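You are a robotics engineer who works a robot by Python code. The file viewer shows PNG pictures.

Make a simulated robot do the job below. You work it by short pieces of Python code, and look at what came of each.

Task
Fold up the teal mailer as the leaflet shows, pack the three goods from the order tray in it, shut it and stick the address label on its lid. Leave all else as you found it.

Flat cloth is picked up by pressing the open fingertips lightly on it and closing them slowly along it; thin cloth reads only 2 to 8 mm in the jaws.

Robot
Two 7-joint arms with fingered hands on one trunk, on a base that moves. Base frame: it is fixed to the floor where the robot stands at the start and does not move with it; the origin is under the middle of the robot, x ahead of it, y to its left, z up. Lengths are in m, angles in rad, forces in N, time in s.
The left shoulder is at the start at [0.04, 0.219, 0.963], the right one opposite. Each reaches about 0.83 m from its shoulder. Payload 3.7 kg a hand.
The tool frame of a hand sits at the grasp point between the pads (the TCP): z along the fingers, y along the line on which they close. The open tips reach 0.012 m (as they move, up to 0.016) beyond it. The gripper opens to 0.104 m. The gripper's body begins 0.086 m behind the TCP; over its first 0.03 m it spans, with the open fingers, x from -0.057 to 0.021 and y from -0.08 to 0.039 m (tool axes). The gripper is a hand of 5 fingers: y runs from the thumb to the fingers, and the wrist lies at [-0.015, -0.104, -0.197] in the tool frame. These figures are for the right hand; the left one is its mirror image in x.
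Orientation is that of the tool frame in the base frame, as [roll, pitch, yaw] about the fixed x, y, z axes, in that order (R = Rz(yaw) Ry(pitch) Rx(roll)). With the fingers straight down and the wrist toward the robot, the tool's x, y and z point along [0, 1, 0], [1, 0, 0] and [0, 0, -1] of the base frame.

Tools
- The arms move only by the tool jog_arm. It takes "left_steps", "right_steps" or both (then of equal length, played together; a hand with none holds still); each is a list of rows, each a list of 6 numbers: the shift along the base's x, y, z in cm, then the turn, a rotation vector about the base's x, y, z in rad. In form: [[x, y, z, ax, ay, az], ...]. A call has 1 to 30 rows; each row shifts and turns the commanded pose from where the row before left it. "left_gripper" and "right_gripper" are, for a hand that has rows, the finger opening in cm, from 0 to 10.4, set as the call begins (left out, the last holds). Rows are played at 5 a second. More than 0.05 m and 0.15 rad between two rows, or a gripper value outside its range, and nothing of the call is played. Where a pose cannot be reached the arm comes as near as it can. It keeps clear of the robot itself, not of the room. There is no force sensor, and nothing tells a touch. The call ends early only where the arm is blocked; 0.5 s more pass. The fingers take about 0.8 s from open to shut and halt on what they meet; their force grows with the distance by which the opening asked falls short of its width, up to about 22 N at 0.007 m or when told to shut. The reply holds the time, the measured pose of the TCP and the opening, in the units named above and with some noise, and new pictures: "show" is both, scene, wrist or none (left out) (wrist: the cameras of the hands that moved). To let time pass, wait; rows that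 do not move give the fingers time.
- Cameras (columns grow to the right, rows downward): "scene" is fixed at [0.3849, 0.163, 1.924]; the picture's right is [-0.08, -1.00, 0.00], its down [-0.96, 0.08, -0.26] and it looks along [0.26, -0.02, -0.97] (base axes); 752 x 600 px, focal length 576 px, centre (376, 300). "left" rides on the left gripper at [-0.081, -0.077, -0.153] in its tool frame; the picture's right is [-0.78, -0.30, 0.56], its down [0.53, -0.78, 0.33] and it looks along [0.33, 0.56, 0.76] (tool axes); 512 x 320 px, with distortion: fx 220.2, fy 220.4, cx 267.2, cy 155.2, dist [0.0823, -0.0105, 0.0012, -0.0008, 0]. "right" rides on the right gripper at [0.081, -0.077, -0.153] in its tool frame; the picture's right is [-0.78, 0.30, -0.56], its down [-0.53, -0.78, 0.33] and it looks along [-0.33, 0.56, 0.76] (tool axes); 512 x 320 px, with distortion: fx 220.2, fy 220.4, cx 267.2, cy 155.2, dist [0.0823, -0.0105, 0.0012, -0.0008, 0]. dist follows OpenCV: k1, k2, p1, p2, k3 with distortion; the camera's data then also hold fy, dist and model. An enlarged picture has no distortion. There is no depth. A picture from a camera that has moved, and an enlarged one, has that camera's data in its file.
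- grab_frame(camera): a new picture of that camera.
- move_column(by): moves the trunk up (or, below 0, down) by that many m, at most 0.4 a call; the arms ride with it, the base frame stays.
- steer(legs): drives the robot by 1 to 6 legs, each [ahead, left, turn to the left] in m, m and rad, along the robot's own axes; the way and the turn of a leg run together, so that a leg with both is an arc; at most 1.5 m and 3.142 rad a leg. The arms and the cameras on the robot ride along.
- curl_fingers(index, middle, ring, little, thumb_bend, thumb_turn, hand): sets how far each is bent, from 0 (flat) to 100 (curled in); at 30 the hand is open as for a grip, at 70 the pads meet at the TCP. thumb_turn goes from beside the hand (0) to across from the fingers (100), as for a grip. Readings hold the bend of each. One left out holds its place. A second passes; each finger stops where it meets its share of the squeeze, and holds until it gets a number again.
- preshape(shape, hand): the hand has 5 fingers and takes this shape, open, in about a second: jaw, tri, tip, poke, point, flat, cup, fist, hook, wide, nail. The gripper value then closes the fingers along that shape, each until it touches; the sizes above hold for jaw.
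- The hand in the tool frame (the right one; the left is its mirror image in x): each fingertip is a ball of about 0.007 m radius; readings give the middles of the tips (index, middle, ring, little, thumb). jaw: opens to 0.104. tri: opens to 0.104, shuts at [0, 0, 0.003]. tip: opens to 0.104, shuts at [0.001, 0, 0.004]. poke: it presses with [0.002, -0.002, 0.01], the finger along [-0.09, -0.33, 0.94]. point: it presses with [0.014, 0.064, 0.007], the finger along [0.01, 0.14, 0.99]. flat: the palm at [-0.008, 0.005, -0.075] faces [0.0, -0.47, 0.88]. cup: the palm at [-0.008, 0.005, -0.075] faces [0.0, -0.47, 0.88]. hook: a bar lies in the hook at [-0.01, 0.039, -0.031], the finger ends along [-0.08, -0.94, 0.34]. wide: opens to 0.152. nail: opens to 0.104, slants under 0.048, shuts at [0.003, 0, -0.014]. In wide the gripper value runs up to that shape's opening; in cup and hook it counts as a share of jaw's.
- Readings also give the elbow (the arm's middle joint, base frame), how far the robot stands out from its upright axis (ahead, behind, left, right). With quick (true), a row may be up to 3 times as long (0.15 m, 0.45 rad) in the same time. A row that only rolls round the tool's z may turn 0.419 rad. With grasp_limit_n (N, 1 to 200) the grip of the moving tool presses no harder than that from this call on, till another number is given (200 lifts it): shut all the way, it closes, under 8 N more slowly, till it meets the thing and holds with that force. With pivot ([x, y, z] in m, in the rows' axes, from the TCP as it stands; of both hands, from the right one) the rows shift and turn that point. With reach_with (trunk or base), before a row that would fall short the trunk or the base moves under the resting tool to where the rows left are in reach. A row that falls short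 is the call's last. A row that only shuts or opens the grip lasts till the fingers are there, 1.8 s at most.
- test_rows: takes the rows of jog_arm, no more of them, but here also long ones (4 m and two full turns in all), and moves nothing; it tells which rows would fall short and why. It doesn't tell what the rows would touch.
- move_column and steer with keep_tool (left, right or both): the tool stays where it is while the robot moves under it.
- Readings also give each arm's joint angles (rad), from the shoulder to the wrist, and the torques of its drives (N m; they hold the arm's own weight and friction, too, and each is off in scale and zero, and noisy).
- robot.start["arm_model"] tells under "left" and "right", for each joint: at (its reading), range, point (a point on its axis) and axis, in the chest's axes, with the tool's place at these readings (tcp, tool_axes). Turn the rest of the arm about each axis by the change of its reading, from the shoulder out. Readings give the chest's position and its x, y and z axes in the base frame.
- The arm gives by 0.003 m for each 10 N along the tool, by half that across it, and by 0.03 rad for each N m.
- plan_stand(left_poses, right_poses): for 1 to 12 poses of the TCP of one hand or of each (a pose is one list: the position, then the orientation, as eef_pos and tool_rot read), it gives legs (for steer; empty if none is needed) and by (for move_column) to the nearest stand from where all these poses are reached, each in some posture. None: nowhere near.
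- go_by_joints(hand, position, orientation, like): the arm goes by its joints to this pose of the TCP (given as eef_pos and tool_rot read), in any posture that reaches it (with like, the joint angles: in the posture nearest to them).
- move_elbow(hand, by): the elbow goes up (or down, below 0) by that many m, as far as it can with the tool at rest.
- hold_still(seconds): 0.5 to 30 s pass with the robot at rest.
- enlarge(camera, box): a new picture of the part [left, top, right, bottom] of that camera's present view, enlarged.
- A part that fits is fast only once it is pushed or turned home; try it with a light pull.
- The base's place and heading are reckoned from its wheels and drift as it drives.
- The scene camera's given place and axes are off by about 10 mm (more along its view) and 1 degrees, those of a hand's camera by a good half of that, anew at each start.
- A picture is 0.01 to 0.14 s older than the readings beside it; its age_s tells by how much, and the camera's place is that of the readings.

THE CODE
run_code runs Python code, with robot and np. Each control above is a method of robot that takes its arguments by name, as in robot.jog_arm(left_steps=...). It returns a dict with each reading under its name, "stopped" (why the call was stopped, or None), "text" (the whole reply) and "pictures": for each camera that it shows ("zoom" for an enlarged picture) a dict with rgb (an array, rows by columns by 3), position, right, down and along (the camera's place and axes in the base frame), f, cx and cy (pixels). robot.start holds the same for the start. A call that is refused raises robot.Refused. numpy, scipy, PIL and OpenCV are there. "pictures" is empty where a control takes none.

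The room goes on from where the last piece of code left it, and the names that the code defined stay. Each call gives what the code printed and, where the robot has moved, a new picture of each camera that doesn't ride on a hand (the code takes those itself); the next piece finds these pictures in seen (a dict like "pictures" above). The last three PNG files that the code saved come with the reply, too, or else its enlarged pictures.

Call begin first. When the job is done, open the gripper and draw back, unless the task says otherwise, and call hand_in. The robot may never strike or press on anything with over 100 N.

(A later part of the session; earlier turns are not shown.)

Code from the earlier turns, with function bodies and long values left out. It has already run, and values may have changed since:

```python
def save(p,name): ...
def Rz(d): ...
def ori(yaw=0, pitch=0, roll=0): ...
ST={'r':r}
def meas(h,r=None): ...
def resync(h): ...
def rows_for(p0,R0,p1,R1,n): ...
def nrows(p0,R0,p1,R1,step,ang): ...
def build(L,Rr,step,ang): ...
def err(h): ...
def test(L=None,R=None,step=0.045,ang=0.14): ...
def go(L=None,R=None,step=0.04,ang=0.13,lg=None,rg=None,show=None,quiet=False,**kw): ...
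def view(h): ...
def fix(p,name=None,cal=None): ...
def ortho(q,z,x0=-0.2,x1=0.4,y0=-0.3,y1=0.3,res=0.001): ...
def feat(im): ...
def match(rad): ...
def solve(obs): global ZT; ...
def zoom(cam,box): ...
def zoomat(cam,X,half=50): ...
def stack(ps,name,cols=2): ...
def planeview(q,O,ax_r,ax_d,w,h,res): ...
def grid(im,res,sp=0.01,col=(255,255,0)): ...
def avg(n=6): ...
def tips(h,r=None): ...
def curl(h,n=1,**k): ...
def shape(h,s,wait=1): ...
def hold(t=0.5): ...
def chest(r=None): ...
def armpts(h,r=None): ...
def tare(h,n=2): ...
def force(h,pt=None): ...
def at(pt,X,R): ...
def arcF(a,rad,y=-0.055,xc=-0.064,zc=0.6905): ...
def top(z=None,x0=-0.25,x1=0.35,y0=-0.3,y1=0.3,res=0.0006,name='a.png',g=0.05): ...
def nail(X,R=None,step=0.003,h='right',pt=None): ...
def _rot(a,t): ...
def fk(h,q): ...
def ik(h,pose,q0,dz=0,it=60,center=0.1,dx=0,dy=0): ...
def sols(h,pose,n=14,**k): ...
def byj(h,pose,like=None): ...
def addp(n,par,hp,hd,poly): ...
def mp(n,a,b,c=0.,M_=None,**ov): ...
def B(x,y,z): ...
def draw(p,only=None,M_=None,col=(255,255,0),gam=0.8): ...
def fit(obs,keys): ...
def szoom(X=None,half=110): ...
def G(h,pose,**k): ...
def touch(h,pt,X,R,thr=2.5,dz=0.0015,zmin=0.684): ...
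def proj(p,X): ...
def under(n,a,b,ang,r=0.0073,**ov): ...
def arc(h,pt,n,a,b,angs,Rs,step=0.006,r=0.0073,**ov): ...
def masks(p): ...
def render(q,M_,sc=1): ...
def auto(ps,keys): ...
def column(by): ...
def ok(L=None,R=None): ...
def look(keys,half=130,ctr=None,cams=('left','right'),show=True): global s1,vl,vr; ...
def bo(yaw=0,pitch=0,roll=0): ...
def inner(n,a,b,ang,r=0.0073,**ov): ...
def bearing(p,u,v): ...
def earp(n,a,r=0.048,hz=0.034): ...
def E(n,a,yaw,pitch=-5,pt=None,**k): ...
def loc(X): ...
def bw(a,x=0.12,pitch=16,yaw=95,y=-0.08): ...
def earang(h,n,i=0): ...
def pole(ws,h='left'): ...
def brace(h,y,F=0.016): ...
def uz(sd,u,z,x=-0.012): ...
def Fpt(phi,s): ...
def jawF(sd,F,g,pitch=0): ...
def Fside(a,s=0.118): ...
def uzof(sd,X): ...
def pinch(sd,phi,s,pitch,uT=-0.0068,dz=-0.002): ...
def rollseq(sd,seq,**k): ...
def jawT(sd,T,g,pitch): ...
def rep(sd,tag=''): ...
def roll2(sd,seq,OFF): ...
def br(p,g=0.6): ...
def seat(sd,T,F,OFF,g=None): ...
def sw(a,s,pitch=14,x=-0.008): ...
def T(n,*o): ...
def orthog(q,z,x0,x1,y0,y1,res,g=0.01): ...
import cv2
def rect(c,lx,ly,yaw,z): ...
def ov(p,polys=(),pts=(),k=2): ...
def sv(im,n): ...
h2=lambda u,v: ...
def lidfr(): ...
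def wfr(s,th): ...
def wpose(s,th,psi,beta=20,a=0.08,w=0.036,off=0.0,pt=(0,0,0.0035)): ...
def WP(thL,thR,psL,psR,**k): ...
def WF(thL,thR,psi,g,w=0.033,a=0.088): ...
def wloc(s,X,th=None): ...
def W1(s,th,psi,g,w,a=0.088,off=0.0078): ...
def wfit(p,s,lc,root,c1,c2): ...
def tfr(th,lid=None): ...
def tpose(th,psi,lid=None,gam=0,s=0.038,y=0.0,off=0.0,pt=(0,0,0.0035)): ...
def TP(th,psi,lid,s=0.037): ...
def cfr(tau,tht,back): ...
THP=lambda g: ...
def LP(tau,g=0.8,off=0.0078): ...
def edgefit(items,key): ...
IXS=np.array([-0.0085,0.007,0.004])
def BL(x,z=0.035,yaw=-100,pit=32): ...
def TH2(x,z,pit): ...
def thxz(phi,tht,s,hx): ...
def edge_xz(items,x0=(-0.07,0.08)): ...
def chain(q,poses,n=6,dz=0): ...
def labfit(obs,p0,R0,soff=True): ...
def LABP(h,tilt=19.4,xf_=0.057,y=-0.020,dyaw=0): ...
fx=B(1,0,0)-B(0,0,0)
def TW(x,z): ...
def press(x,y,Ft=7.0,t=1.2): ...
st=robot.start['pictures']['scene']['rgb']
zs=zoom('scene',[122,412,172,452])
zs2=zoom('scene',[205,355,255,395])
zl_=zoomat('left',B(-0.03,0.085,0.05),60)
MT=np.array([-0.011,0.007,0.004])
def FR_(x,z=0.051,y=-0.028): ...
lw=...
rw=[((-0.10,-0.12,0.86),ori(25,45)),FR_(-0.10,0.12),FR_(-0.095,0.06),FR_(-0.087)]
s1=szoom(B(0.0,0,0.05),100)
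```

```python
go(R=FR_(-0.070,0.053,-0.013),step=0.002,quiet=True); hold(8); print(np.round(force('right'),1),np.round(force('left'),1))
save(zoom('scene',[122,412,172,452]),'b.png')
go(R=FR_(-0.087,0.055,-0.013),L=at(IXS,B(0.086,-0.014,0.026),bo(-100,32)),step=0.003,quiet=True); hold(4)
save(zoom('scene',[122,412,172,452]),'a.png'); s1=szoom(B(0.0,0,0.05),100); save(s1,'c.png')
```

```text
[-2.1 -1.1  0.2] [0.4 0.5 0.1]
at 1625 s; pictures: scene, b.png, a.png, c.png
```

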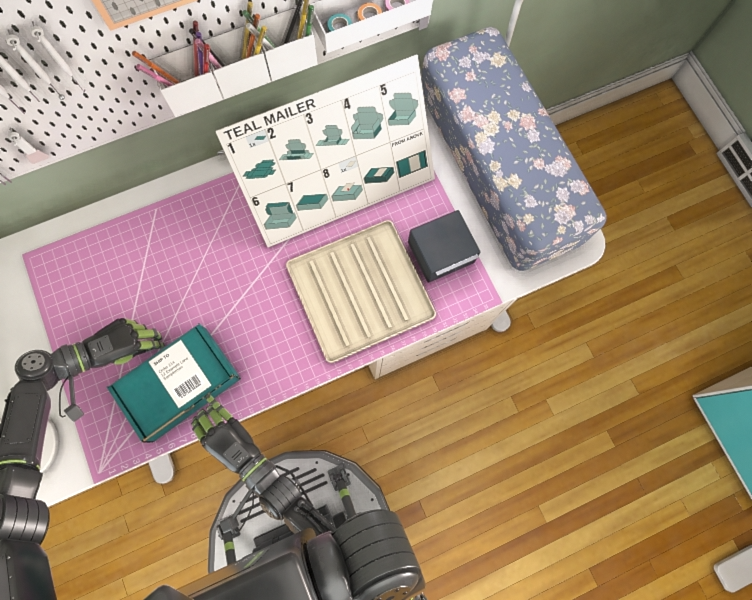

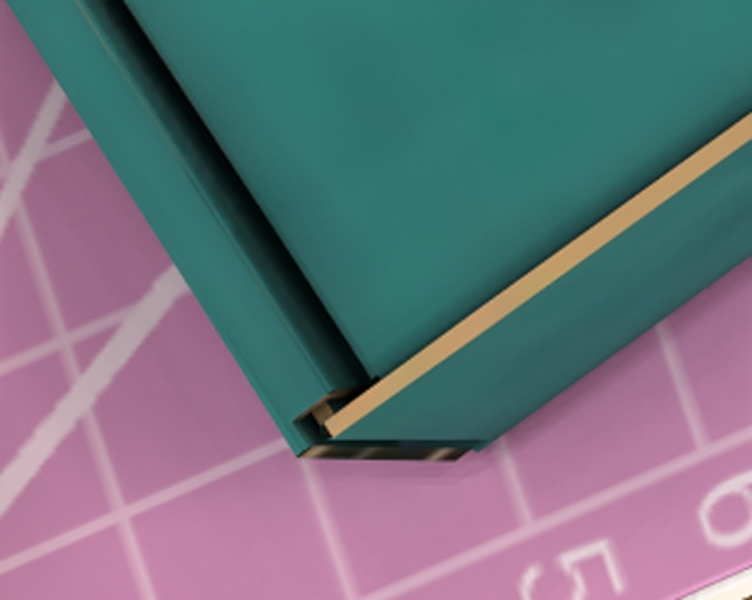

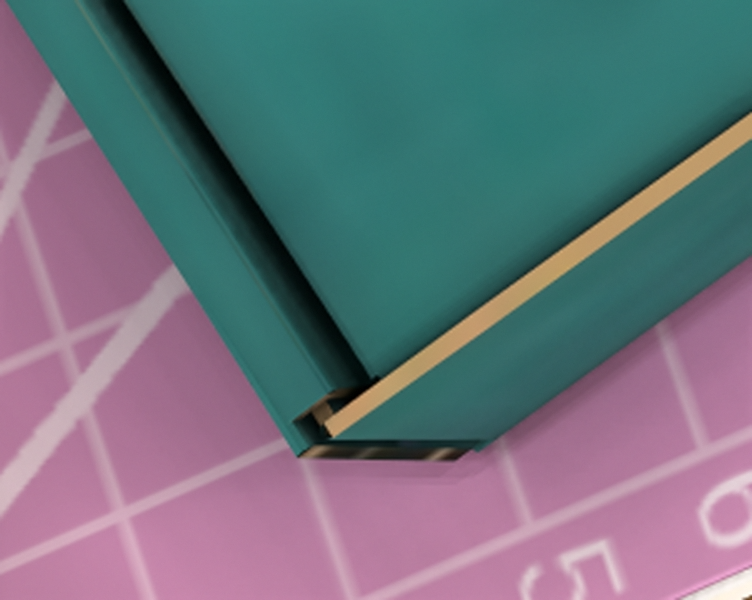

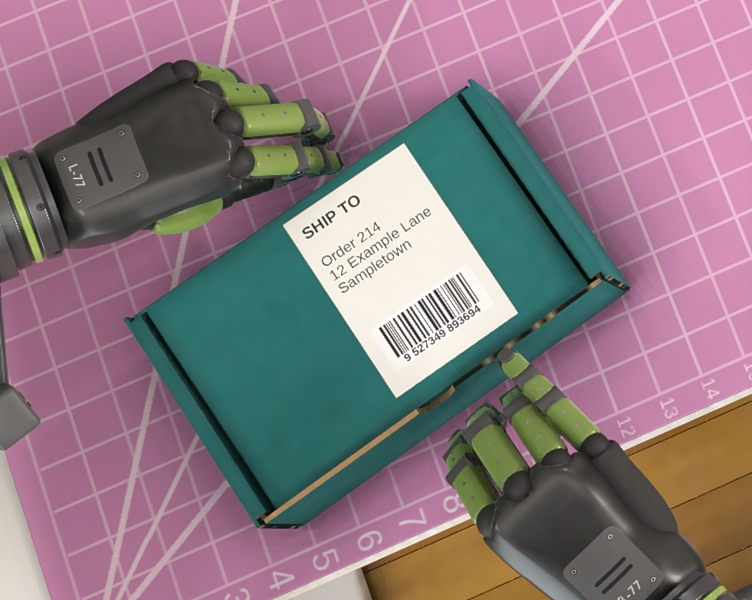

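```python
rw=[FR_(-0.10,0.07,-0.02),FR_(-0.10,0.13,-0.03),((-0.10,-0.12,0.86),ori(25,45)),((-0.10,-0.20,0.90),ori(35,25))]
lw=[at(IXS,B(0.088,-0.014,0.05),bo(-100,32)),at(IXS,B(0.082,-0.015,0.12),bo(-100,30)),at(IXS,B(0.0,0.0,0.19),bo(-85,22)),(np.array([-0.11,0.17,0.90]),ori(-55,10))]
pole(lw); ok(R=rw); ok(L=lw)
go(R=rw,step=0.02); go(L=lw,step=0.02)
shape('left','jaw',0); shape('right','jaw',1)
za=zoom('scene',[95,318,255,446]); hold(20); zb=zoom('scene',[95,318,255,446])
print('change in 20 s',np.abs(cv2.GaussianBlur(za['rgb'],(5,5),0).astype(int)-cv2.GaussianBlur(zb['rgb'],(5,5),0).astype(int)).max(), ST['r']['left_opening'],ST['r']['right_opening'])
save(zb,'a.png'); sv(ov(zoomat('left',B(-0.01,0.02,0.05),100)),'c.png')
now=robot.grab_frame(camera='scene')['pictures']['scene']['rgb']; sv(np.hstack([st,now]),'b.png')
```

```text
pole dist, joint margin, ik err [(0.123, 0.6, 0.0), (0.119, 0.68, 0.0), (0.178, 0.62, 0.0), (0.218, 0.21, 0.0)]
every row is in reach
every row is in reach
right [-0.1016 -0.202   0.897 ] err [-1.6 -2.  -3. ] [ 0.2 -0.1  0.2] open 0.0
left [-0.11    0.1692  0.9006] err [ 0.  -0.8  0.6] [ 0.  -0.1  0.3] open 0.0
left jaw [33.0, 31.0, 38.0, 45.0, 33.0, 99.0] [[-0.0076, 0.0554, 0.0031], [0.01, 0.0567, 0.0044], [0.0268, 0.0488, 0.0024], [0.0429, 0.0437, -0.0129], [0.0002, -0.0558, 0.0023]]
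right jaw [31.0, 30.0, 30.0, 32.0, 33.0, 97.0] [[0.0057, 0.0578, 0.0029], [-0.0106, 0.0589, 0.0045], [-0.0281, 0.0589, 0.0001], [-0.0439, 0.0573, -0.0184], [0.0005, -0.0596, 0.0019]]
change in 20 s 20 0.0993 0.1017
at 1657 s; pictures: scene, a.png, c.png, b.png
```

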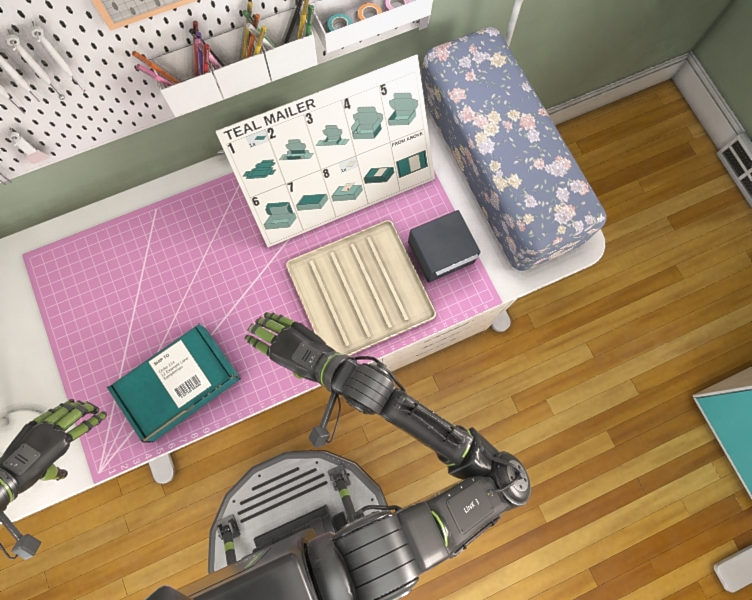

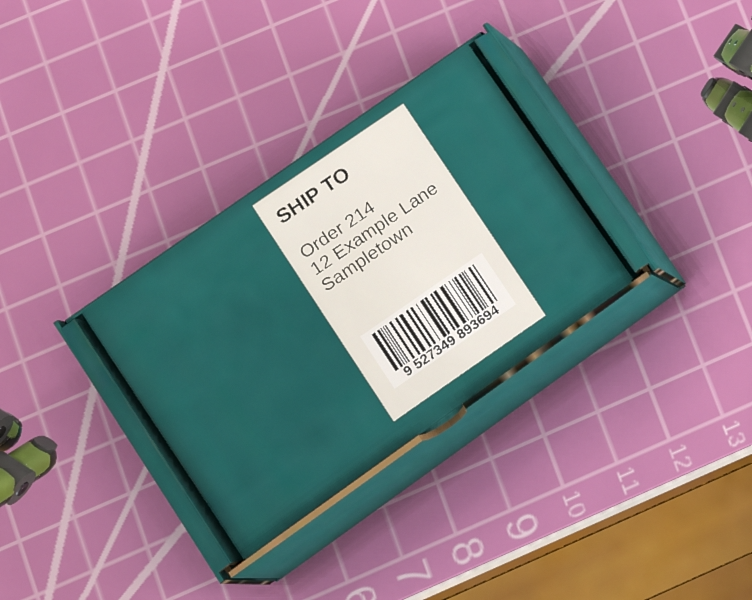

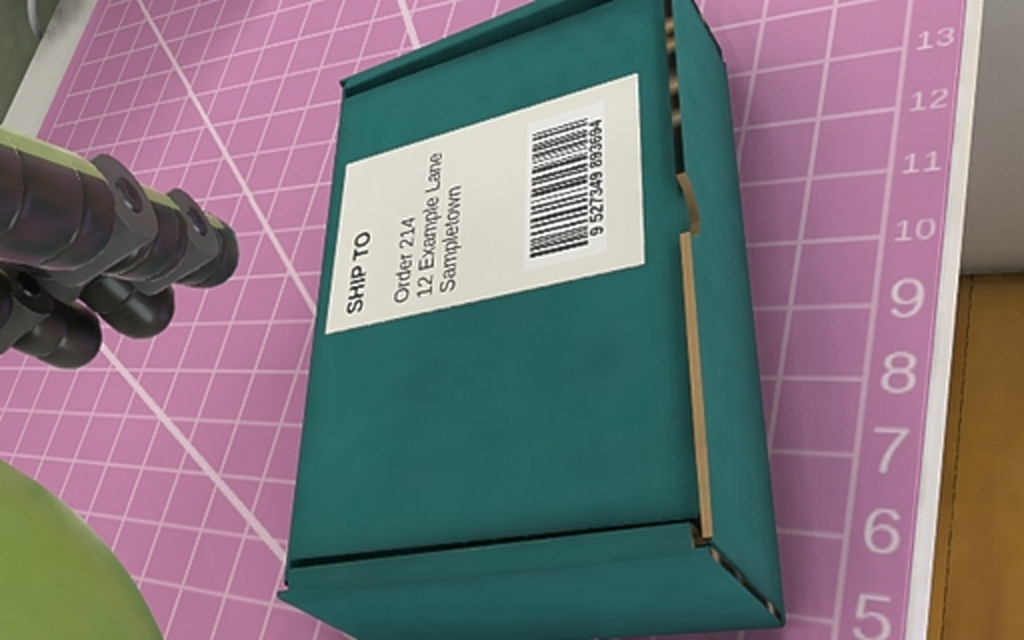

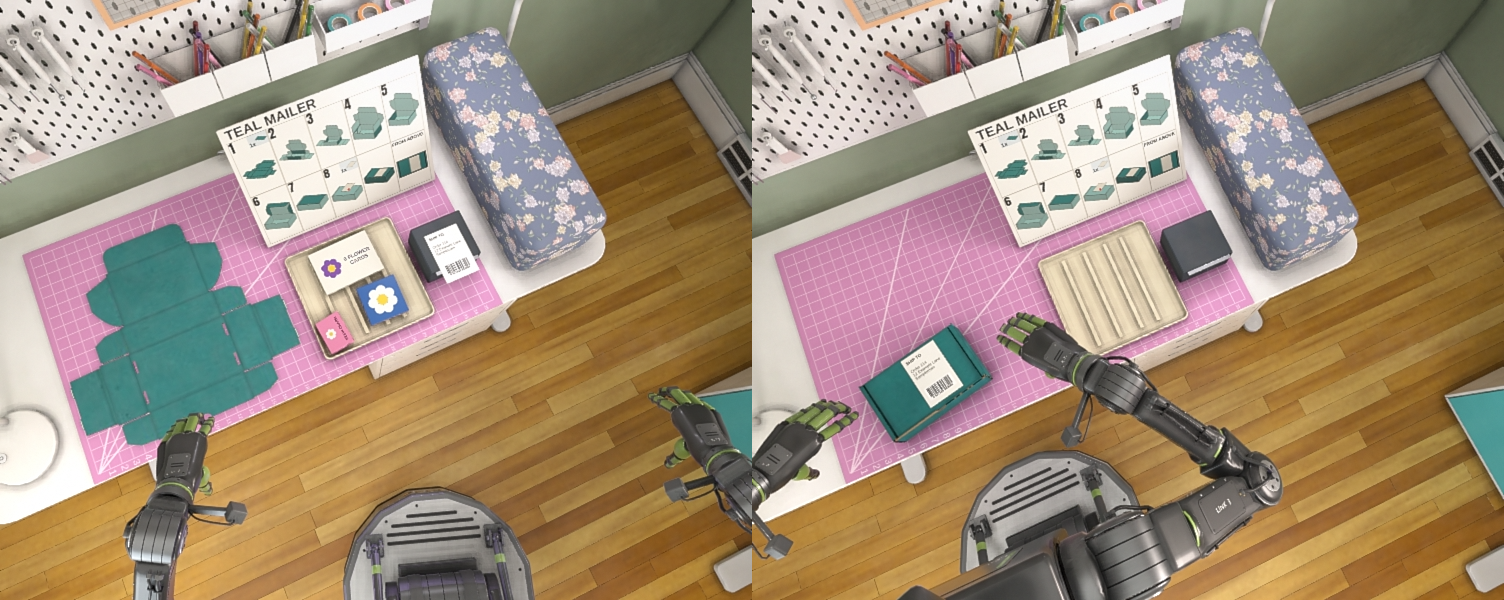

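Request:
hand_in()

```text
Handed in.
```

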